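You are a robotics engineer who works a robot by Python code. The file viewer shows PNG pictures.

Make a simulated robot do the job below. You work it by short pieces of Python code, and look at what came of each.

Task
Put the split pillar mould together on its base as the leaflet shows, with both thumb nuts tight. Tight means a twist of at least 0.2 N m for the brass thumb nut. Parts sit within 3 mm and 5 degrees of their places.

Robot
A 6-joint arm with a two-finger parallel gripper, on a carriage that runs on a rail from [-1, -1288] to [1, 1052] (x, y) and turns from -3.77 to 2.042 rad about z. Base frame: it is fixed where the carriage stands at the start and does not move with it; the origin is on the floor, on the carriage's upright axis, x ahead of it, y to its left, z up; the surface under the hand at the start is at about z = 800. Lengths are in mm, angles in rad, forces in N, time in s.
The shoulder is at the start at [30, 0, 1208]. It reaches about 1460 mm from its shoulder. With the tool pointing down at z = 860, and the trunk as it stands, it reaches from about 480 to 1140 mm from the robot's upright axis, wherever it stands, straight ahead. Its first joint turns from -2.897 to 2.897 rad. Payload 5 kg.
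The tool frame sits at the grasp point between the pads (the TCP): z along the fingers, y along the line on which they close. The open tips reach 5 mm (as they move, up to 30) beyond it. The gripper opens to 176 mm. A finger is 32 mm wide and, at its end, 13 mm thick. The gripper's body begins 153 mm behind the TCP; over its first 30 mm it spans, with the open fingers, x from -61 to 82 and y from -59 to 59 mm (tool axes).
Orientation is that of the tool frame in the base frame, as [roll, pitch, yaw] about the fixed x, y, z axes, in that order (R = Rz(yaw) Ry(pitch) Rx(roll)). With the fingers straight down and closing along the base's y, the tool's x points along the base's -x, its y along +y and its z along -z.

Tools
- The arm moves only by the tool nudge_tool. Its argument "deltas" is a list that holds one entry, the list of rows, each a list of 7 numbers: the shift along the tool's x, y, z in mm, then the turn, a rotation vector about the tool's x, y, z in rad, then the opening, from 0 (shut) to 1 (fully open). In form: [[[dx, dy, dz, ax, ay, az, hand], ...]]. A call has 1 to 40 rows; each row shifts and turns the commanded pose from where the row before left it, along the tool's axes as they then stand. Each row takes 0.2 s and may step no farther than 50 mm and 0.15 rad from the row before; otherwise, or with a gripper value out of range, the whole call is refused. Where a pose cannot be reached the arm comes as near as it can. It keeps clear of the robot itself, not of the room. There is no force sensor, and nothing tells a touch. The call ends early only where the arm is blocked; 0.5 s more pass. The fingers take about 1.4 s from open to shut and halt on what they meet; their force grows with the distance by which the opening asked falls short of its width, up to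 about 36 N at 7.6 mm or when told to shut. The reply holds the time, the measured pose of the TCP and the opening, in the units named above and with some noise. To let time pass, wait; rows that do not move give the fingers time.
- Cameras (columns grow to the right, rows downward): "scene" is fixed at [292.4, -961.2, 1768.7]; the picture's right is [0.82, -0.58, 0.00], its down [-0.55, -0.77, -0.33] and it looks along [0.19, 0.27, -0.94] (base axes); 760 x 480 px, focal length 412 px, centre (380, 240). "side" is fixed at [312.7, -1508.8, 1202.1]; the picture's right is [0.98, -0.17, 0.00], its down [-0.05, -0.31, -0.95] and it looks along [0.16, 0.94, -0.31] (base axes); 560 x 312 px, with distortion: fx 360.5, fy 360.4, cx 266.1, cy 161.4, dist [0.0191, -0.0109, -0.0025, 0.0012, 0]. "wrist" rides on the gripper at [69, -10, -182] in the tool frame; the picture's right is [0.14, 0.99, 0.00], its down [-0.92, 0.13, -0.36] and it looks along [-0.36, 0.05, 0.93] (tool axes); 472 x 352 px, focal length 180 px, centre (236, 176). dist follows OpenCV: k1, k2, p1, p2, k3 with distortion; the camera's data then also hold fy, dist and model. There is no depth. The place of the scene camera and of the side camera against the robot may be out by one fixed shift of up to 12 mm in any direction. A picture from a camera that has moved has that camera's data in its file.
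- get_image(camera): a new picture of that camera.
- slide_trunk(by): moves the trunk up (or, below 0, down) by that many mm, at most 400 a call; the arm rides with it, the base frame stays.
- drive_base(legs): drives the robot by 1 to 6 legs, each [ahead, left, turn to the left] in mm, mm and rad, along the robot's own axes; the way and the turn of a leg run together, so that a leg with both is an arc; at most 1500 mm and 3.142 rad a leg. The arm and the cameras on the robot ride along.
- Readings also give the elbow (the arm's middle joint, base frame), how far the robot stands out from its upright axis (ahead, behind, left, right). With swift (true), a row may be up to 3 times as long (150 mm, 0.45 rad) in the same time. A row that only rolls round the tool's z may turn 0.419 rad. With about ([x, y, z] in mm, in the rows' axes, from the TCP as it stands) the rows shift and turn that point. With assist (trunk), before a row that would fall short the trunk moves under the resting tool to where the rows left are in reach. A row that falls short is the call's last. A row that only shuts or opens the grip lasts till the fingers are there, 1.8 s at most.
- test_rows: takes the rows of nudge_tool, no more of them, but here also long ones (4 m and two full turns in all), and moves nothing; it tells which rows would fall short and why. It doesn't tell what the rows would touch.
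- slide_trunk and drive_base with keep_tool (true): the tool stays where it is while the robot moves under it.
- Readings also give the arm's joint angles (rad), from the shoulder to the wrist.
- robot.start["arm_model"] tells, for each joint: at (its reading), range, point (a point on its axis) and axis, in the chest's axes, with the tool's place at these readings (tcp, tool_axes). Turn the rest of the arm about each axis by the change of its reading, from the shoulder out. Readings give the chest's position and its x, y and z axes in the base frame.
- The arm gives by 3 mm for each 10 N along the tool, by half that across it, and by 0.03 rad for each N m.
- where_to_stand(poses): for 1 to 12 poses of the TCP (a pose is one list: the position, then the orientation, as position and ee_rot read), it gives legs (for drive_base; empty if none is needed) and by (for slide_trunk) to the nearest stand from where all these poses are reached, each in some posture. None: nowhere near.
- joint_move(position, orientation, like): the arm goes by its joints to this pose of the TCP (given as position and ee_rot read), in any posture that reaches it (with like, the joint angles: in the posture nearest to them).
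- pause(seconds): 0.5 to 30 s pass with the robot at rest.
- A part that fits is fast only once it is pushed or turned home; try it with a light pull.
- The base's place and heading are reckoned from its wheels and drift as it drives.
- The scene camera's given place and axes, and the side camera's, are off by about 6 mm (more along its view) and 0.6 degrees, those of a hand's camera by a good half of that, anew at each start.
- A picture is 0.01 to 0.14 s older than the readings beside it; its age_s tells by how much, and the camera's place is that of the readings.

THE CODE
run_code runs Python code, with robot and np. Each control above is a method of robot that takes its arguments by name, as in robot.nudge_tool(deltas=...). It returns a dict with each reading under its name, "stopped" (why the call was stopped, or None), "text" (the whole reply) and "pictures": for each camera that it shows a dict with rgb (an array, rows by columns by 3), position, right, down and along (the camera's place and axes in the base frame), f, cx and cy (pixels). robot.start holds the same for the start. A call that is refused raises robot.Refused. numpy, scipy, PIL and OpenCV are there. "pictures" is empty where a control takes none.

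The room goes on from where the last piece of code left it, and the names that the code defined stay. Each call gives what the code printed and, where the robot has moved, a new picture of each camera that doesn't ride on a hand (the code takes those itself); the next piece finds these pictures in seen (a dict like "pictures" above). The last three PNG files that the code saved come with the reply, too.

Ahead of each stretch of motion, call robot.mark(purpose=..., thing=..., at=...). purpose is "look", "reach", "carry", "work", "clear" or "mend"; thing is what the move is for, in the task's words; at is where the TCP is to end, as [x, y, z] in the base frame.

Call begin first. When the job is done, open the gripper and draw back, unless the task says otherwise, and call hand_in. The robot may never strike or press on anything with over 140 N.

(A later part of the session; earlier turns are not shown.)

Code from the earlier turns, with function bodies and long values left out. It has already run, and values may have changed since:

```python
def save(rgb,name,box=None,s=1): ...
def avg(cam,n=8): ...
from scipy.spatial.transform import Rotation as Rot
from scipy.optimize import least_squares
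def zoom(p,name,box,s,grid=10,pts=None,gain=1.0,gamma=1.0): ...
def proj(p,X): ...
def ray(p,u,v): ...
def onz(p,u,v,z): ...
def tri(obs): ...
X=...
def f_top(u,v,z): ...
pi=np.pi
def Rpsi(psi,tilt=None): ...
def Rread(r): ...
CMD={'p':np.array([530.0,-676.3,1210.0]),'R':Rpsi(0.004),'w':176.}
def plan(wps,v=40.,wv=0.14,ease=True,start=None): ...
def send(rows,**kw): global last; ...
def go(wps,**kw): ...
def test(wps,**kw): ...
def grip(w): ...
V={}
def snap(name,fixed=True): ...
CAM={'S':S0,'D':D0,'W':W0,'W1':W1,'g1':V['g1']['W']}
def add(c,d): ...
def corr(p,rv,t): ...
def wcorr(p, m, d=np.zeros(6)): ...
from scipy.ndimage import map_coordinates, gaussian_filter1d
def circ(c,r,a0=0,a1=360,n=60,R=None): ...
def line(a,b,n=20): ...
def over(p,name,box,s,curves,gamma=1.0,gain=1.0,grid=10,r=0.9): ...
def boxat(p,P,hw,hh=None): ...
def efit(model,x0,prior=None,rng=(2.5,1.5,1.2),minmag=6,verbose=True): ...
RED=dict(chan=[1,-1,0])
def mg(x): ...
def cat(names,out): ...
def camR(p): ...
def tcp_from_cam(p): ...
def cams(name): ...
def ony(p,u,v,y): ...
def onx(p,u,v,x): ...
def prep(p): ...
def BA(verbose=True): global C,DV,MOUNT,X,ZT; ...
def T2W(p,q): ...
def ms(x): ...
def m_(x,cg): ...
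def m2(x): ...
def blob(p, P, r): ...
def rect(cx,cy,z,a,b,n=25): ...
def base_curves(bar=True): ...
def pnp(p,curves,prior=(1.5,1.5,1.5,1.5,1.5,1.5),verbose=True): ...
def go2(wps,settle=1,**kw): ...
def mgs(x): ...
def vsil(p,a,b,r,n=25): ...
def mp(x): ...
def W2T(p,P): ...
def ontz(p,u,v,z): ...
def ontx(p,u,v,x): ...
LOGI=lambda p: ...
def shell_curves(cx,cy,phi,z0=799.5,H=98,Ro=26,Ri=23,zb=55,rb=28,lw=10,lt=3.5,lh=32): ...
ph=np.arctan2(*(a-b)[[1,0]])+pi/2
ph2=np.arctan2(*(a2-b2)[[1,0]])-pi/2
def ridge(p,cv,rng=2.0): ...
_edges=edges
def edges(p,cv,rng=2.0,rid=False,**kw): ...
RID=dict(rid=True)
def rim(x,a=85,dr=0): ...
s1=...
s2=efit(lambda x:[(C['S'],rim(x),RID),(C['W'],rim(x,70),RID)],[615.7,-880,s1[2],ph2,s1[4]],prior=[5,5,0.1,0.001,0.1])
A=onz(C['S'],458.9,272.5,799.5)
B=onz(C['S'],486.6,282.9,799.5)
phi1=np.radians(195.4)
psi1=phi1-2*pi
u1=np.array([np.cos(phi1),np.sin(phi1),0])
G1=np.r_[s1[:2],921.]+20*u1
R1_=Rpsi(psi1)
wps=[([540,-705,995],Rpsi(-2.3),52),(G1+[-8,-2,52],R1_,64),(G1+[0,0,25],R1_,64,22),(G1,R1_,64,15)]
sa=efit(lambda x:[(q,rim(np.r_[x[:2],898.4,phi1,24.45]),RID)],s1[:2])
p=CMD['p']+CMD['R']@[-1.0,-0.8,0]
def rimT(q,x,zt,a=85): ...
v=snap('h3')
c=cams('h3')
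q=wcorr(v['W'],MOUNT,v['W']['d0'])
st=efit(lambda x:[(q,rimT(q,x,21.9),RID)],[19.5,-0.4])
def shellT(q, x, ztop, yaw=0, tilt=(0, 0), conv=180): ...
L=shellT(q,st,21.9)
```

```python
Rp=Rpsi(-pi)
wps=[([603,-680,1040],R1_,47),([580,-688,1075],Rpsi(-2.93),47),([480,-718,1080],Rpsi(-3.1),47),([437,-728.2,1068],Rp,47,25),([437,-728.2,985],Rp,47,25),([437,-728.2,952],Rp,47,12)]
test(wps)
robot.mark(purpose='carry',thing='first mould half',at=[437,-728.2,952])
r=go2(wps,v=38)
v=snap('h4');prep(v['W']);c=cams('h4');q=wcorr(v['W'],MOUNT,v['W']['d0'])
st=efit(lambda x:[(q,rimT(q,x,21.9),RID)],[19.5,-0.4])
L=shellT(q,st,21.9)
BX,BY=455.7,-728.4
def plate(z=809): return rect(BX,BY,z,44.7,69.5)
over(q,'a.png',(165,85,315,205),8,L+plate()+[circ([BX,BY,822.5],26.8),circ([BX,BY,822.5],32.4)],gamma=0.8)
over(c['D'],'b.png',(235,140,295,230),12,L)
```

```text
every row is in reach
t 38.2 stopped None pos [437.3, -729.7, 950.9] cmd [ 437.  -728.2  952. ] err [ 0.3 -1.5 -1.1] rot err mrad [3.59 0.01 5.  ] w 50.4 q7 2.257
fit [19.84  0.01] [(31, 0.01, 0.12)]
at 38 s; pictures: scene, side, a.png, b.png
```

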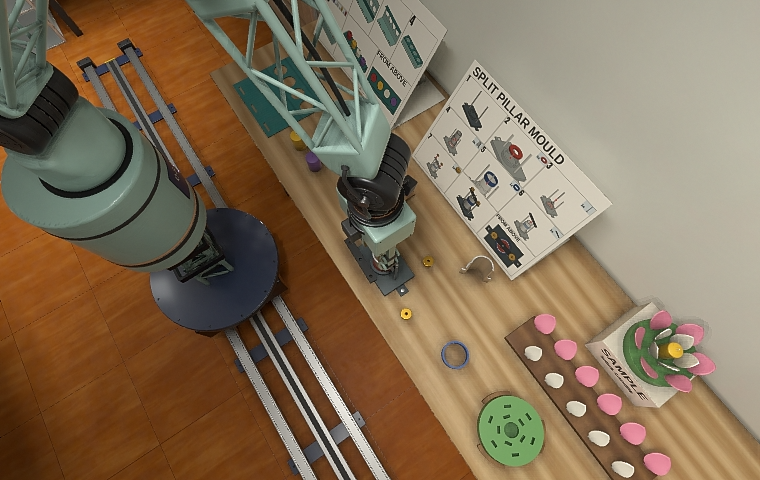

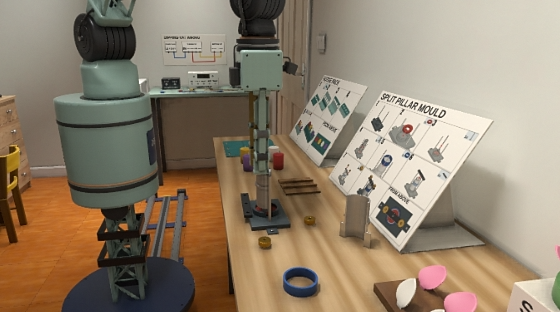

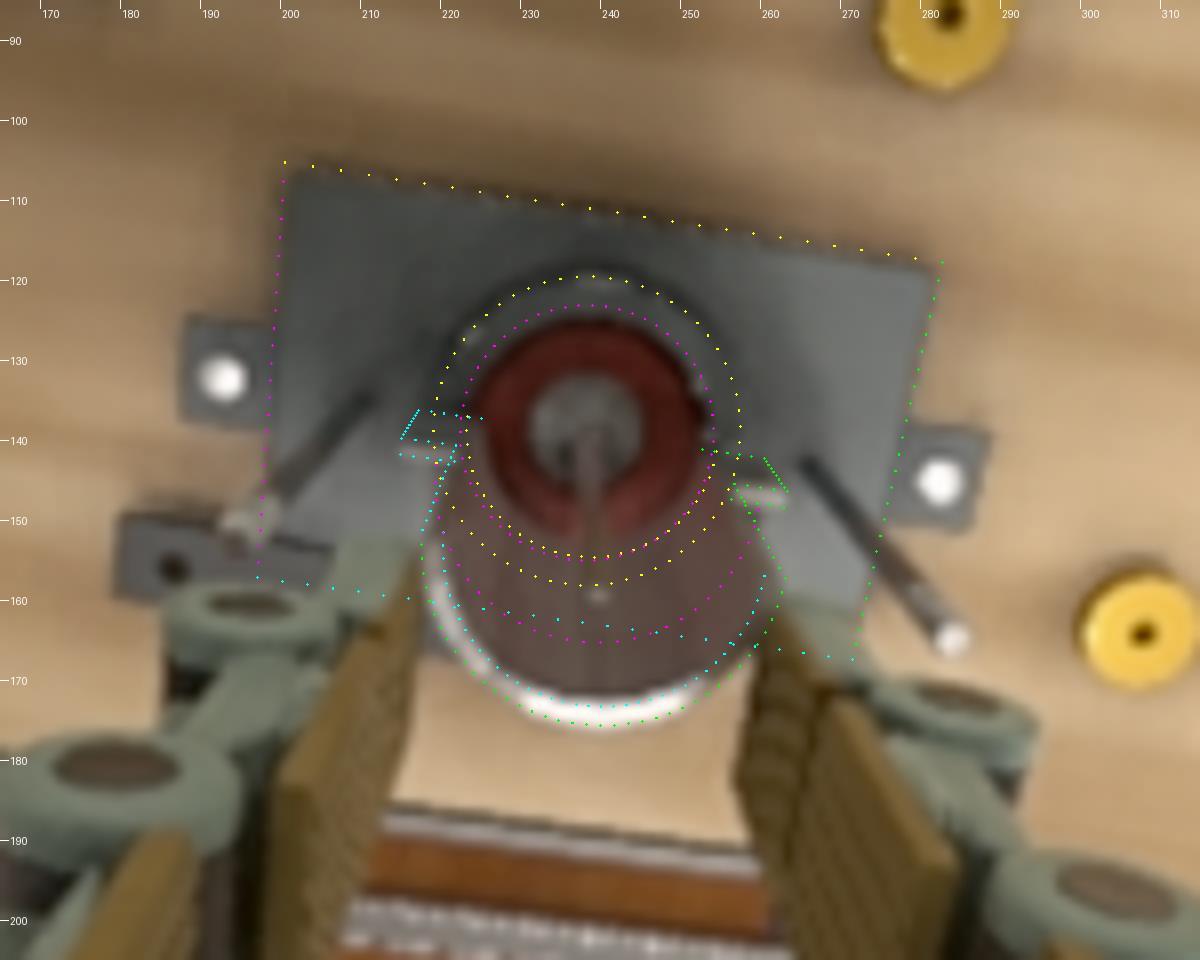

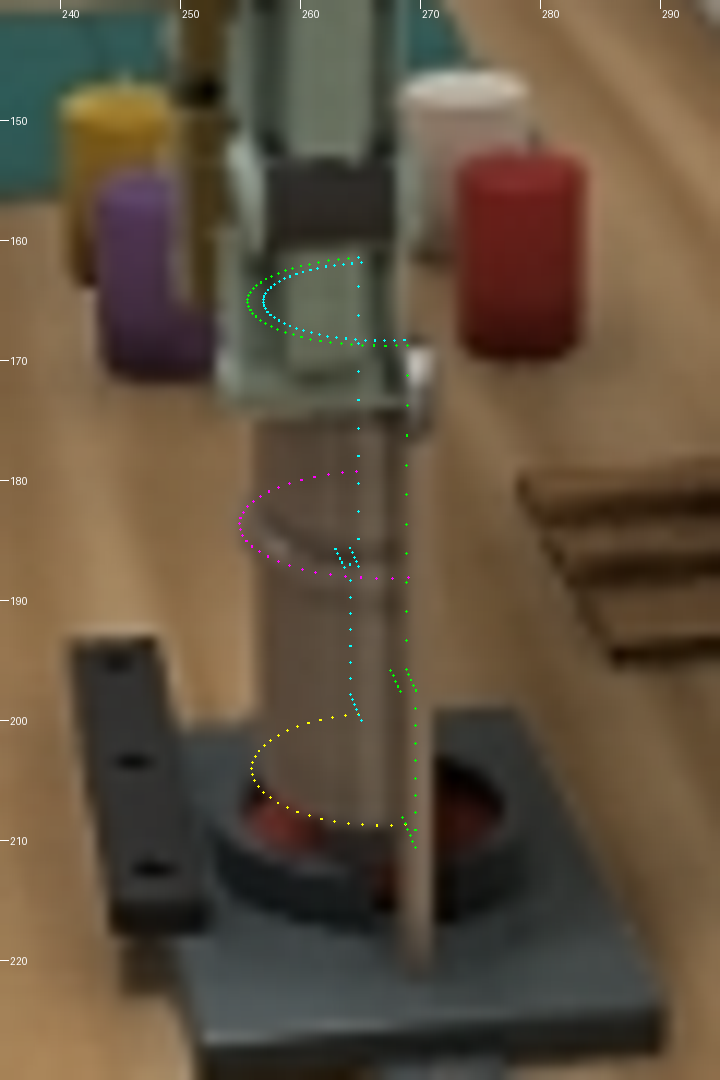

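```python
CAM['h4']=V['h4']['W']
add('h4',{'screwP':(193,132.4),'screwM':(282.5,145.4),'rodMt':(284,164.9),'nutA':(283.6,86.9),'nutB':(307.9,164.3),'barP':(186.6,156),'cPP':(200.7,106.1),'cPM':(282.3,118.1),'rodMb':(265.8,142.9),'rodPb':(211,134.8)})
keep={k:C[k] for k in C if k not in CAM}
BA();print()
C.update(keep)
q3=wcorr(V['h3']['W'],MOUNT,V['h3']['W']['d0'])
st=efit(lambda x:[(q3,rimT(q3,x,21.9),RID)],[19.5,-0.4])
sb=efit(lambda x:[(q3,T2W(q3,circ([x[0],x[1],121.3],x[2],100,260,40)))],[19.5,-0.2,23],prior=[5,5,0.2])
def lugs(q,x,z,conv=180):
    R=Rot.from_euler('z',x[2]).as_matrix();s=-1 if conv==180 else 1
    return [(q,T2W(q,line([s*1.5,a*28.5,0],[s*1.5,a*34,0],10)@R.T+[x[0],x[1],z]),RID) for a in (1,-1)]
sl=efit(lambda x:lugs(q3,x,121.3-33),[19.5,0,0],prior=[5,0.01,1])
def lugb(q,x,z):
    R=Rot.from_euler('z',x[2]).as_matrix()
    return [(q,T2W(q,line([0,a*25,0],[0,a*34,0],10)@R.T+[x[0],x[1],z])) for a in (1,-1)]
sl2=efit(lambda x:lugb(q3,x,121.3),[19.5,0,0],prior=[5,0.01,1])
print('yaw in hand deg',np.degrees(sl[2]),np.degrees(sl2[2]))
q=C['h4']
print('top',T2W(q,[*st,21.9]),'bottom',T2W(q,[*sb[:2],121.3]),'tool yaw',np.degrees(np.arctan2(q['R'][1,0],q['R'][0,0])))
print('base centre',(X['rodPt']+X['rodMt'])/2,(X['screwP']+X['screwM'])/2, 'yaw',np.degrees(np.arctan2(*-(X['rodPt']-X['rodMt'])[[0,1]]*[1,-1])))
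xo=efit(lambda x:[(q,circ([x[0],x[1],815],26,-70,70),RED),(q,circ([x[0],x[1],815],12.3,-150,150),RED)],[455.6,-728.5])
```

```text
S rms 0.19 []
D rms 0.27 [('gas', array([1.11, 0.32])), ('rkMP', array([-0.86,  0.35]))]
W rms 0.2 []
W1 rms 0.28 [('rkPM', array([0.05, 0.7 ])), ('s1a', array([-0.51, -0.93]))]
g1 rms 0.17 []
g4 rms 0.13 []
g3 rms 0.29 [('barC', array([-0.78,  0.51]))]
g2 rms 0.14 []
g5 rms 0.16 []
h4 rms 0.22 [('rodPb', array([-0.76,  0.17]))]
 tip g1 g1 [ 0.85 -0.06]; tip g1 g1 [0.21 0.05]; tip g1 g1 [-0.6   0.09]; tip g1 g1 [-0.36  0.07]; tip W1 W1 [ 0.57 -0.09]; tip W1 W1 [0.18 1.18]; tip W1 W1 [-1.66 -0.05]; tip W1 W1 [0.13 1.44]; tip g1 D [ 0.54 -0.08]; tip g1 D [-0.94 -0.39]; tip g4 g4 [ 0.44 -0.21]; tip g4 g4 [ 0.03 -0.08]; tip g4 g4 [-0.05 -0.67]; tip g3 D [ 0.26 -0.47]; tip g3 D [-0.92 -0.34];
S [ 7.39  2.21 25.05 -1.38 -5.97  7.38] D [-4.08  0.13 -2.    4.25  1.09 -0.2 ] mount [-1.9   2.14  0.25  0.68 -2.51  4.64]
W [-0.12 -0.24 -0.71 -0.01 -1.41  0.24] tcp [ 529.1  -442.4  1210.35] cmd None
W1 [ 0.4  -0.67 -0.95  0.01  0.   -0.24] tcp [ 529.92 -676.52 1209.37] cmd None
g1 [-1.04  0.77  0.47 -0.53 -0.18 -0.07] tcp [ 620.64 -570.75  924.28] cmd [ 621. -569.  925.]
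g4 [ 1.02 -0.82  1.01  0.04  1.24  1.16] tcp [ 458.55 -728.99  904.8 ] cmd [ 457.  -728.5  905. ]
g3 [-0.48 -0.12 -0.33  0.14 -0.22 -0.64] tcp [ 614.97 -575.22  940.49] cmd [ 615. -572.  940.]
g2 [ 0.5  -0.1   0.54 -0.12 -0.43 -0.04] tcp [ 622.14 -565.51  843.29] cmd [ 621.7 -565.3  844.2]
g5 [ 0.66  0.58 -0.49 -0.16  0.09 -0.27] tcp [ 455.78 -729.65  857.82] cmd [ 455. -728.  858.]
h4 [-0.16 -0.41 -0.03  0.72  0.14  0.31] tcp [ 438.37 -729.53  951.3 ] cmd [ 437.  -728.2  952. ]
{52.1: 30.4, 75.2: 29.2, 176: 4.9}
screwP [ 454.73 -646.81  802.89]; screwM [ 454.37 -810.22  802.51]; cPP [ 500.2  -658.82  808.08]; cPM [ 500.3  -797.65  808.08]; cMM [ 410.9  -797.62  808.15]; rodPb [ 455.53 -678.87  809.97]; rodPt [ 455.52 -678.71  937.76]; rodMb [ 455.41 -778.31  808.84]; rodMt [ 455.32 -778.22  937.64]; nutA [ 547.48 -787.1   813.11]; nutB [ 428.49 -861.84  812.69]; barP [ 414.15 -641.55  817.34]; barC [ 411.29 -691.58  816.94]; barM [ 409.15 -741.76  817.4 ]; pinT [ 432.35 -549.79  930.85]; pinF [ 431.81 -549.81  801.02]; gas [ 620.39 -564.81  816.08]; rkMP [ 529.89 -509.83  801.19]; rkMM [ 531.86 -618.26  801.2 ]; rkPM [ 630.3  -618.34  801.15]; rkPP [ 629.22 -509.26  801.2 ]; col [ 467.66 -999.44  814.89]; s1a [ 619.75 -650.2   897.01]; s1b [ 632.44 -697.09  897.33]; 
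fit [19.87 -0.19] [(40, 0.03, 0.09)]
fit [19.55  0.08 23.03] [(40, -0.01, 0.1)]
fit [19.    0.   -0.01] [(10, 0.06, 0.3), (10, -0.0, 0.08)]
fit [19.33  0.   -0.01] [(10, -0.0, 0.14), (10, -0.01, 0.18)]
yaw in hand deg -0.617390919592619 -0.5766112407073103
top [[ 458.27 -729.19  929.42]] bottom [[ 458.06 -729.16  830.02]] tool yaw 0.24566862106713155
base centre [ 455.42 -728.47  937.7 ] [ 454.55 -728.51  802.7 ] yaw -0.11311407089134949
fit [ 453.48 -728.16] [(60, -0.17, 0.3), (40, -0.08, 0.68)]
at 38 s; pictures: none, as the robot has not moved
```

```python
BX,BY=455.4,-728.5
Rh=Rpsi(-pi-np.radians(0.95))
p=CMD['p']+[-1.6,0.65+0.33,0]
robot.mark(purpose='carry',thing='first mould half',at=[p[0],p[1],937])
r=go2([([p[0],p[1],947],Rh,47,4),([p[0],p[1],938.0],Rh,47,4)],ease=False)
v=snap('h5');prep(v['W']);c=cams('h5')
def blobs(p,items,d0=None,prior=(1.5,1.5,1.5,1.2,1.2,1.2),extra=None,verbose=True):
    """pose of a wrist view from round marks (key, radius) and extra curves"""
    prep(p);d=p['d0'].copy()
    for it in range(2):
        q=wcorr(p,MOUNT,d);obs=[]
        for k,r_ in items:
            uv,x=blob(q,X[k],r_);obs.append((X[k],uv))
        def res(d):
            q=wcorr(p,MOUNT,d)
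            return np.r_[np.concatenate([(proj(q,P)[0]-uv)/0.2 for P,uv in obs]),(d-p['d0'])/np.array(prior)]
        s=least_squares(res,d,loss='soft_l1');d=s.x
    q=wcorr(p,MOUNT,d)
    if verbose: print('res px',s.fun[:-6]*0.2,'\n tcp',q['tcp'],'cmd',p['cp'],'rot mrad',Rot.from_matrix(q['R']@p['cR'].T).as_rotvec()*1000)
    return q
IT=[('screwP',4.3),('screwM',4.3),('nutA',2.6),('nutB',2.6),('rodMt',2.7)]
q4=blobs(V['h4']['W'],IT);q=blobs(v['W'],IT)
st5=efit(lambda x:[(q,rimT(q,x,21.9),RID)],st)
print('top',T2W(q,[*st5,21.9]),'bottom',T2W(q,[*sb[:2],121.3]))
L=shellT(q,st5,21.9,yaw=-0.0105)
over(q,'a.png',(165,85,315,205),8,[],gamma=0.7)
over(c['D'],'b.png',(235,140,295,230),12,L)
```

```text
t 39.4 stopped None pos [435.2, -727.5, 938.1] cmd [ 435.4  -727.22  938.  ] err [-0.2  -0.28  0.1 ] rot err mrad [ 2.59 -0.04  3.58] w 50.4 q7 2.272
res px [-0.02 -0.05  0.03  0.12 -0.04 -0.05  0.09 -0.03 -0.04  0.01] 
 tcp [ 438.51 -729.23  951.78] cmd [ 437.  -728.2  952. ] rot mrad [ 2.87 -0.97  4.46]
res px [-0.02  0.06 -0.11  0.14  0.01 -0.05  0.06 -0.07  0.03 -0.05] 
 tcp [ 436.26 -727.69  938.28] cmd [ 435.4  -727.22  938.  ] rot mrad [ 2.9  -0.83  3.16]
fit [20.02 -0.09] [(30, 0.01, 0.11)]
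top [[ 456.29 -727.81  916.4 ]] bottom [[ 455.9  -727.68  817.  ]]
at 39 s; pictures: scene, side, a.png, b.png
```

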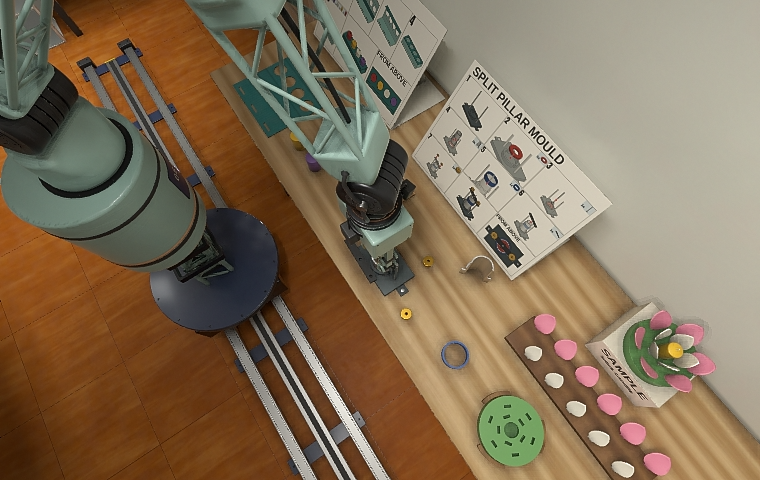

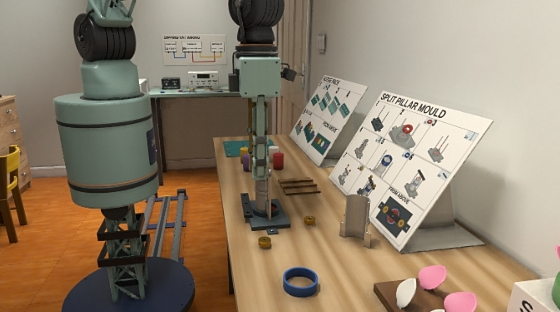

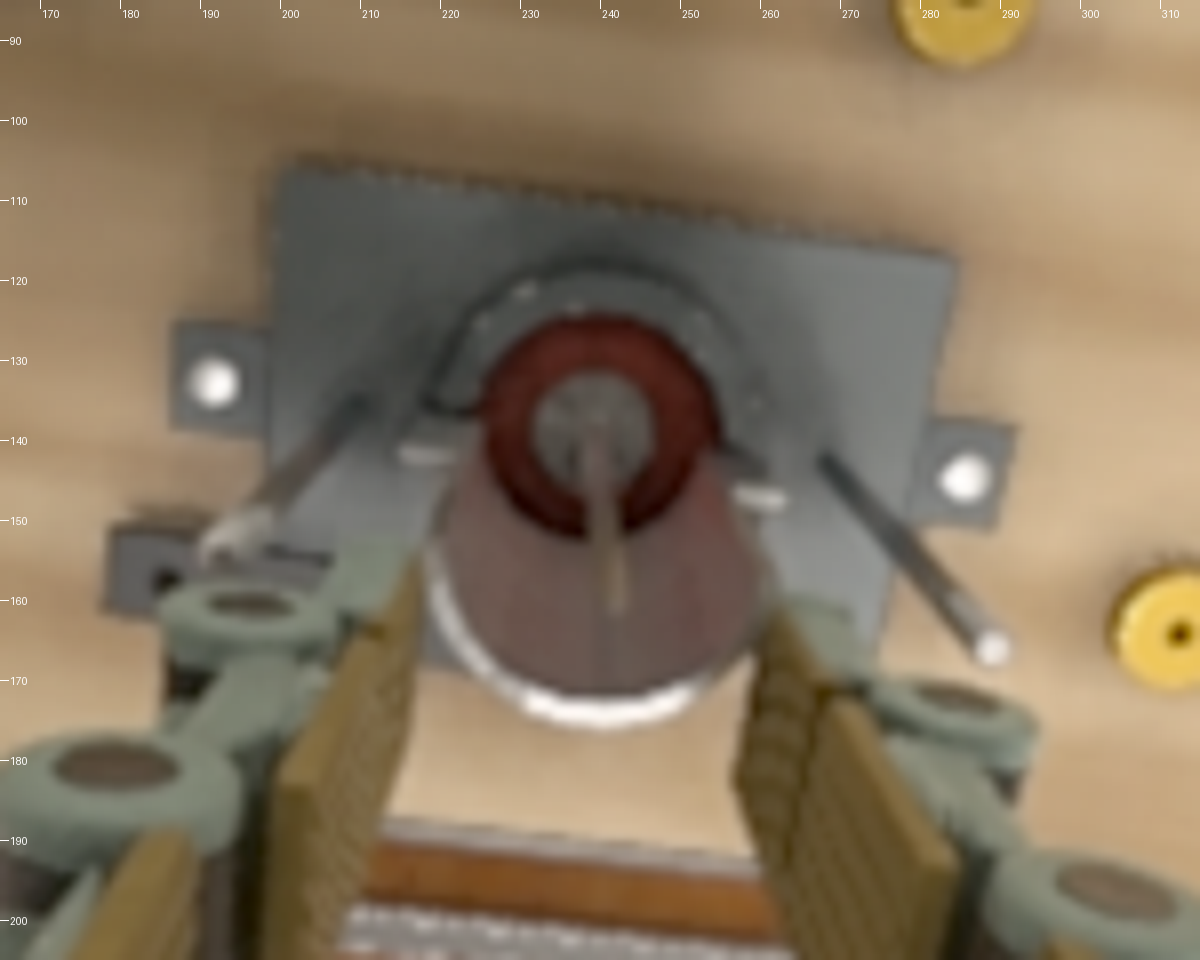

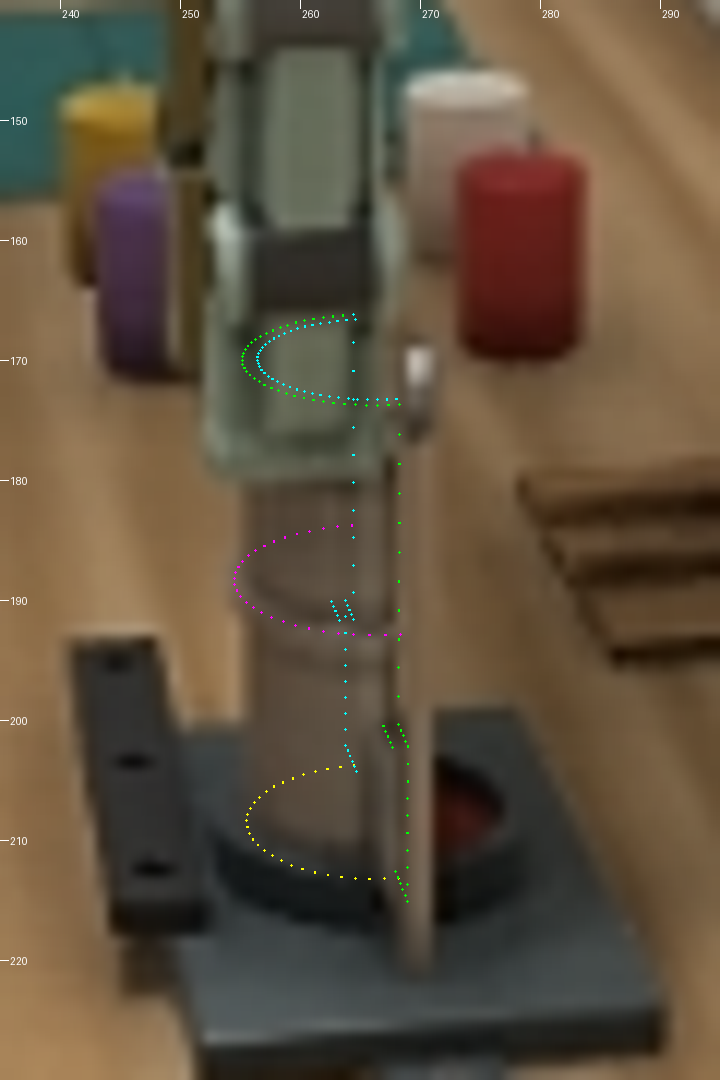

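```python
p=CMD['p']+[-1.0,-0.9,0]
r=go2([([p[0],p[1],937.5],Rh,47,3),([p[0],p[1],934.8],Rh,47,3)],ease=False)
v=snap('h6');prep(v['W']);c=cams('h6')
q=blobs(v['W'],IT[:2]+IT[3:])
st6=efit(lambda x:[(q,rimT(q,x,21.9),RID)],st)
sb6=efit(lambda x:[(q,T2W(q,circ([x[0],x[1],121.3],23,110,250,40)))],sb[:2])
sl6=efit(lambda x:lugs(q,x,121.3-33),[19,0,-0.01],prior=[5,0.01,1])
print('top',T2W(q,[*st6,21.9]),'bottom',T2W(q,[*sb[:2],121.3]),'yaw',np.degrees(np.arctan2(q['R'][1,0],q['R'][0,0])-sl6[2]))
over(q,'a.png',(185,105,295,185),11,[],gamma=0.6)
```

```text
t 40.2 stopped None pos [435.2, -728.0, 934.4] cmd [ 434.4  -728.12  934.8 ] err [ 0.8   0.12 -0.4 ] rot err mrad [ 1.55 -3.02  2.58] w 50.2 q7 2.264
res px [-0.04  0.01 -0.04  0.    0.11 -0.03 -0.03  0.  ] 
 tcp [ 435.79 -728.37  935.28] cmd [ 434.4  -728.12  934.8 ] rot mrad [ 1.71 -3.79  3.21]
fit [20.66 -0.03] [(29, 0.04, 0.16)]
fit [19.93 -0.12] [(37, 0.0, 0.13)]
fit [19.27 -0.   -0.01] [(10, -0.0, 0.0), (10, 0.0, 0.0)]
top [[ 456.53 -728.58  913.46]] bottom [[ 455.79 -728.51  814.05]] yaw -0.13958650214013457
at 40 s; pictures: scene, side, a.png
```

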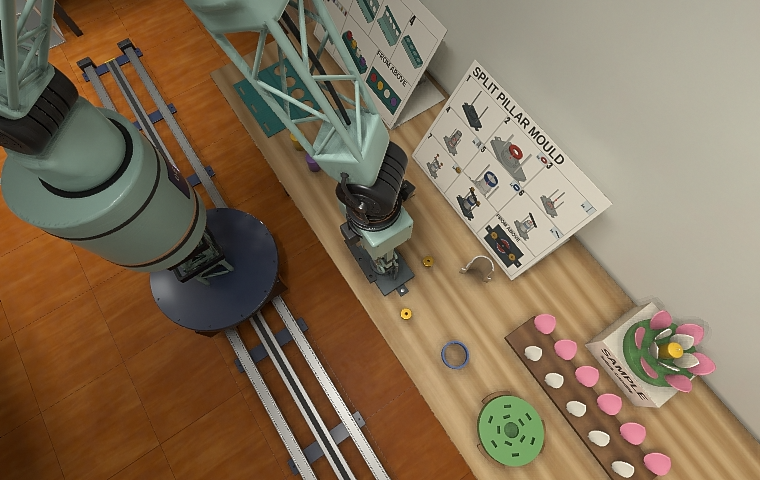

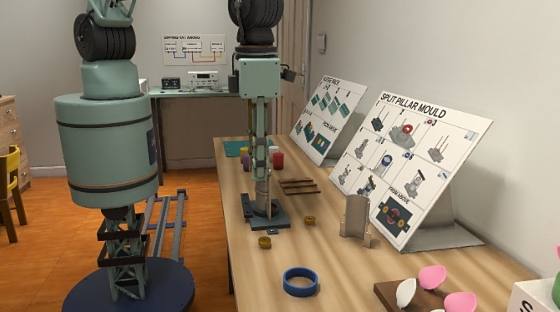

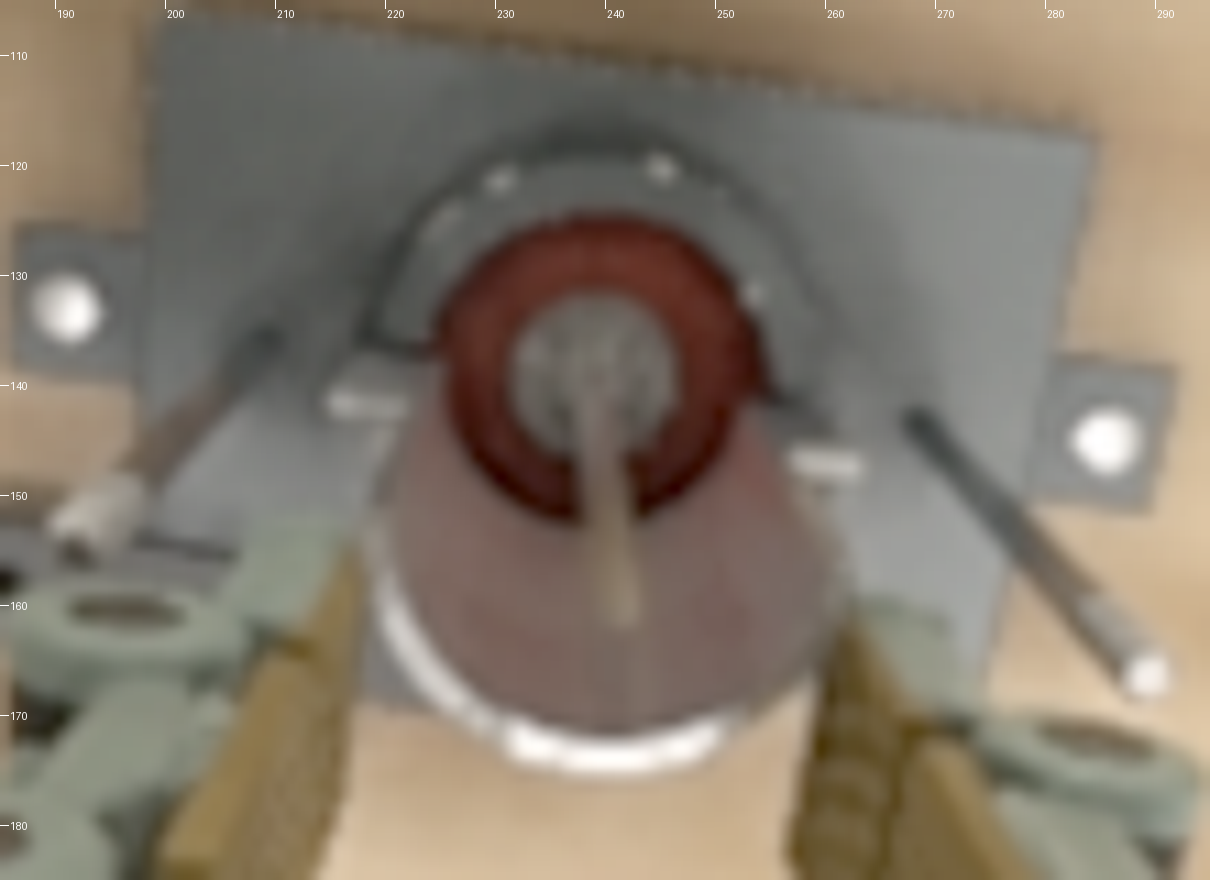

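```python
p=CMD['p']+[-1.3,0,0.9]
r=go2([(p,Rh,47,2)],ease=False)
v=snap('h7');prep(v['W']);c=cams('h7')
q=blobs(v['W'],IT[:2]+IT[3:])
st7=efit(lambda x:[(q,rimT(q,x,21.9),RID)],st)
sb7=efit(lambda x:[(q,T2W(q,circ([x[0],x[1],121.3],23,110,250,40)))],sb[:2])
sl7=efit(lambda x:lugs(q,x,121.3-33),[19,0,-0.01],prior=[5,0.01,1])
print('top',T2W(q,[*st7,21.9]),'bottom',T2W(q,[*sb7[:2],121.3]),'lug',T2W(q,[sl7[0],0,88.3]),'yaw',np.degrees(np.arctan2(q['R'][1,0],q['R'][0,0])-sl7[2]))
over(q,'a.png',(185,105,295,185),11,[],gamma=0.6)
```

```text
t 40.7 stopped None pos [434.2, -727.7, 935.8] cmd [ 433.1  -728.12  935.7 ] err [1.1  0.42 0.1 ] rot err mrad [ 1.55 -3.02  2.58] w 50.2 q7 2.264
res px [ 0.05 -0.05 -0.24  0.05  0.14 -0.07 -0.    0.03] 
 tcp [ 434.77 -728.4   935.43] cmd [ 433.1  -728.12  935.7 ] rot mrad [ 2.25 -3.74  3.8 ]
fit [20.6  -0.08] [(28, -0.01, 0.16)]
fit [20.98 -0.2 ] [(37, -0.03, 0.19)]
fit [19.92 -0.   -0.01] [(10, -0.0, 0.0), (10, -0.0, 0.04)]
top [[ 455.45 -728.54  913.61]] bottom [[ 456.2  -728.2   814.21]] lug [[ 455.02 -728.46  847.21]] yaw -0.09971580563090128
at 41 s; pictures: scene, side, a.png
```

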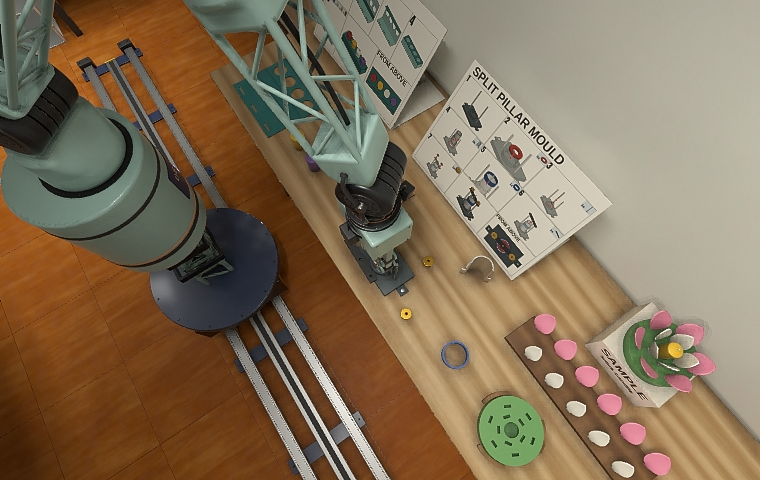

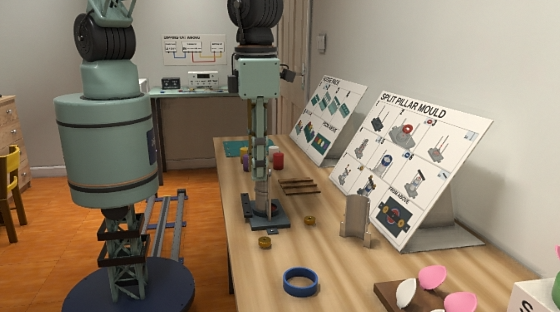

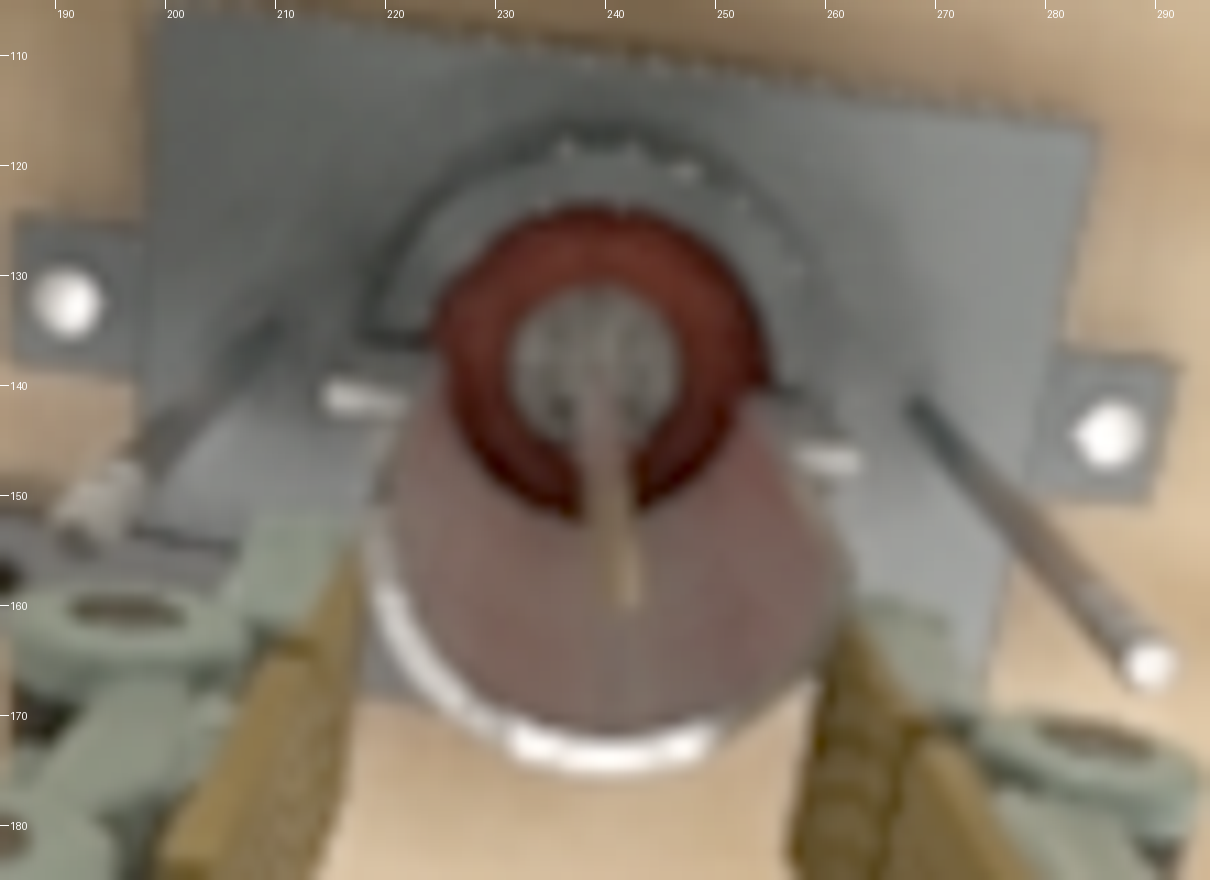

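```python
p=CMD['p'].copy()
r=go2([(p+[0,0,2.3],Rh,47,3),(p+[-1.2,-0.1,2.3],Rh,47,2),(p+[-1.2,-0.1,-0.4],Rh,47,3)],ease=False)
v=snap('h8');prep(v['W']);c=cams('h8')
q=blobs(v['W'],IT[:2]+IT[3:])
st7=efit(lambda x:[(q,rimT(q,x,21.9),RID)],st)
sb7=efit(lambda x:[(q,T2W(q,circ([x[0],x[1],121.3],23,110,250,40)))],sb7[:2])
sl7=efit(lambda x:lugs(q,x,121.3-33),[19.5,0,-0.01],prior=[5,0.01,1])
print('top',T2W(q,[*st7,21.9]),'bottom',T2W(q,[*sb7[:2],121.3]),'lug',T2W(q,[sl7[0],0,88.3]),'yaw',np.degrees(np.arctan2(q['R'][1,0],q['R'][0,0])-sl7[2]))
over(q,'a.png',(185,105,295,185),11,[],gamma=0.6)
```

```text
t 41.8 stopped None pos [433.2, -728.0, 935.1] cmd [ 431.9  -728.22  935.3 ] err [ 1.3   0.22 -0.2 ] rot err mrad [ 0.39 -1.01  2.58] w 50.2 q7 2.265
res px [-0.   -0.08 -0.11  0.04  0.01 -0.11  0.06  0.07] 
 tcp [ 433.71 -728.74  935.39] cmd [ 431.9  -728.22  935.3 ] rot mrad [ 1.49 -2.39  3.81]
fit [20.69 -0.  ] [(28, 0.03, 0.14)]
fit [20.55 -0.01] [(37, 0.02, 0.14)]
fit [19.74 -0.   -0.01] [(10, 0.0, 0.06), (10, 0.0, 0.0)]
top [[ 454.45 -728.97  913.54]] bottom [[ 454.55 -728.81  814.14]] lug [[ 453.66 -728.86  847.14]] yaw -0.11850309837342586
at 42 s; pictures: scene, side, a.png
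```

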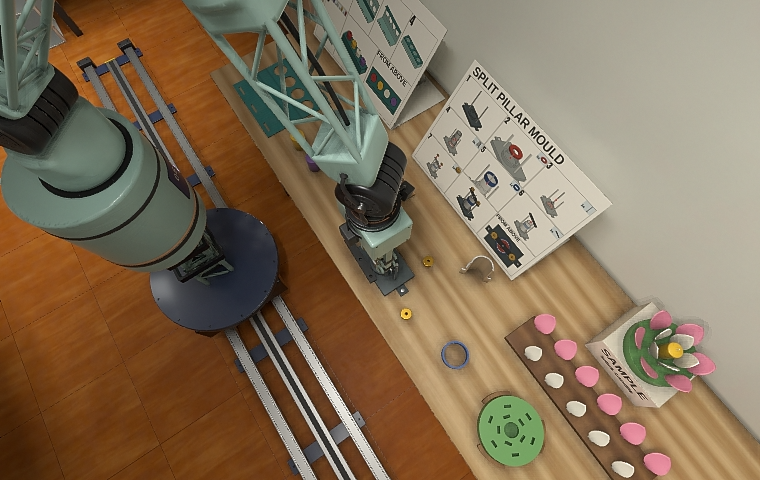

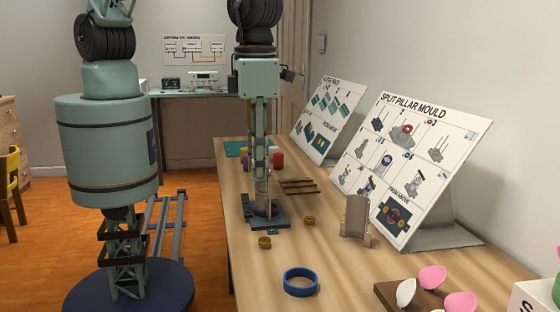

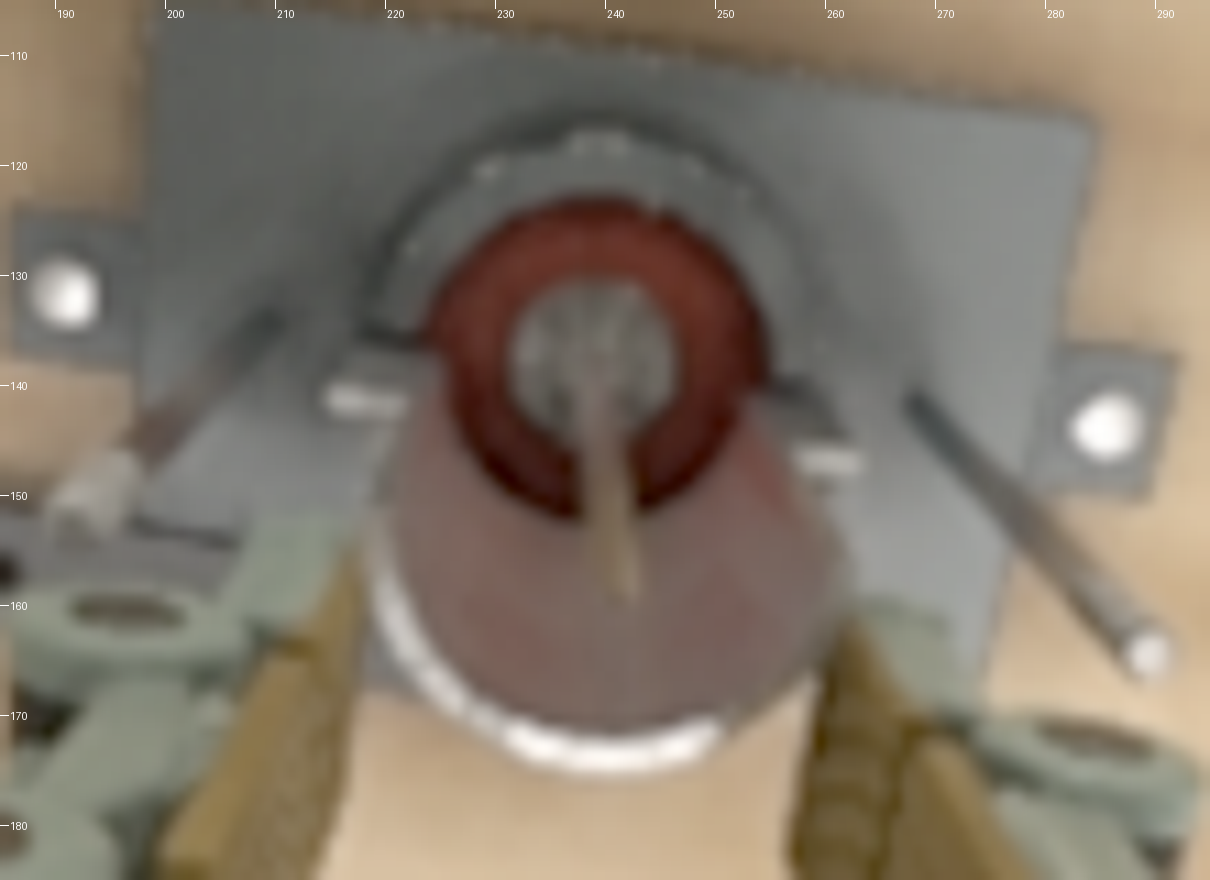

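```python
robot.mark(purpose='clear',thing='first mould half',at=[434,-728.5,985])
grip(56)
p=CMD['p'].copy()
phi2=np.radians(34.7);psi2=phi2-pi;R2_=Rpsi(psi2)
u2=np.array([np.cos(phi2),np.sin(phi2),0])
G2=np.array([615.8,-880.2,920.5])+20*u2
go([(p+[0,0,15],Rh,56,10),(p+[0,0,62],Rh,58,25)])
robot.mark(purpose='reach',thing='second mould half',at=list(G2))
wps=[([480,-765,1003],Rpsi(-3.0),62),(G2+[-15,10,58],R2_,66),(G2+[0,0,28],R2_,66,22),(G2,R2_,66,15)]
test(wps)
r=go2(wps,v=38)
v=snap('k1');prep(v['W']);c=cams('k1')
q=wcorr(v['W'],MOUNT,v['W']['d0'])
save(q['rgb'],'a.png',None,3)
sa=efit(lambda x:[(q,rim(np.r_[x[:2],898.2,phi2,24.45]),RID)],s2[:2])
print('shell centre in tool',W2T(q,[*sa,898.2]))
L=shell_curves(sa[0],sa[1],phi2,z0=799,H=99.2,zb=53,lt=3,lh=33)
over(q,'b.png',(190,115,290,215),11,L,gamma=0.8)
zoom(c['D'],'c.png',(240,150,390,260),8)
```

```text
t 42.4 stopped None pos [433.1, -728.8, 934.1] cmd [ 431.9  -728.22  935.3 ] err [ 1.2  -0.58 -1.2 ] rot err mrad [ 0.39 -1.01  2.58] w 55.9 q7 2.265
t 44.0 stopped None pos [432.2, -729.8, 997.2] cmd [ 431.9  -728.22  997.3 ] err [ 0.3  -1.58 -0.1 ] rot err mrad [0.44 1.99 2.58] w 57.0 q7 2.271
every row is in reach
t 46.7 stopped None pos [633.1, -870.1, 921.4] cmd [ 632.24 -868.81  920.5 ] err [ 0.86 -1.29  0.9 ] rot err mrad [ 0.96 -4.2  -3.63] w 65.3 q7 1.726
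fit [ 615.21 -881.67] [(40, -0.03, 0.11)]
shell centre in tool [[-21.33  -1.51  22.53]]
at 47 s; pictures: scene, side, a.png, b.png, c.png
```

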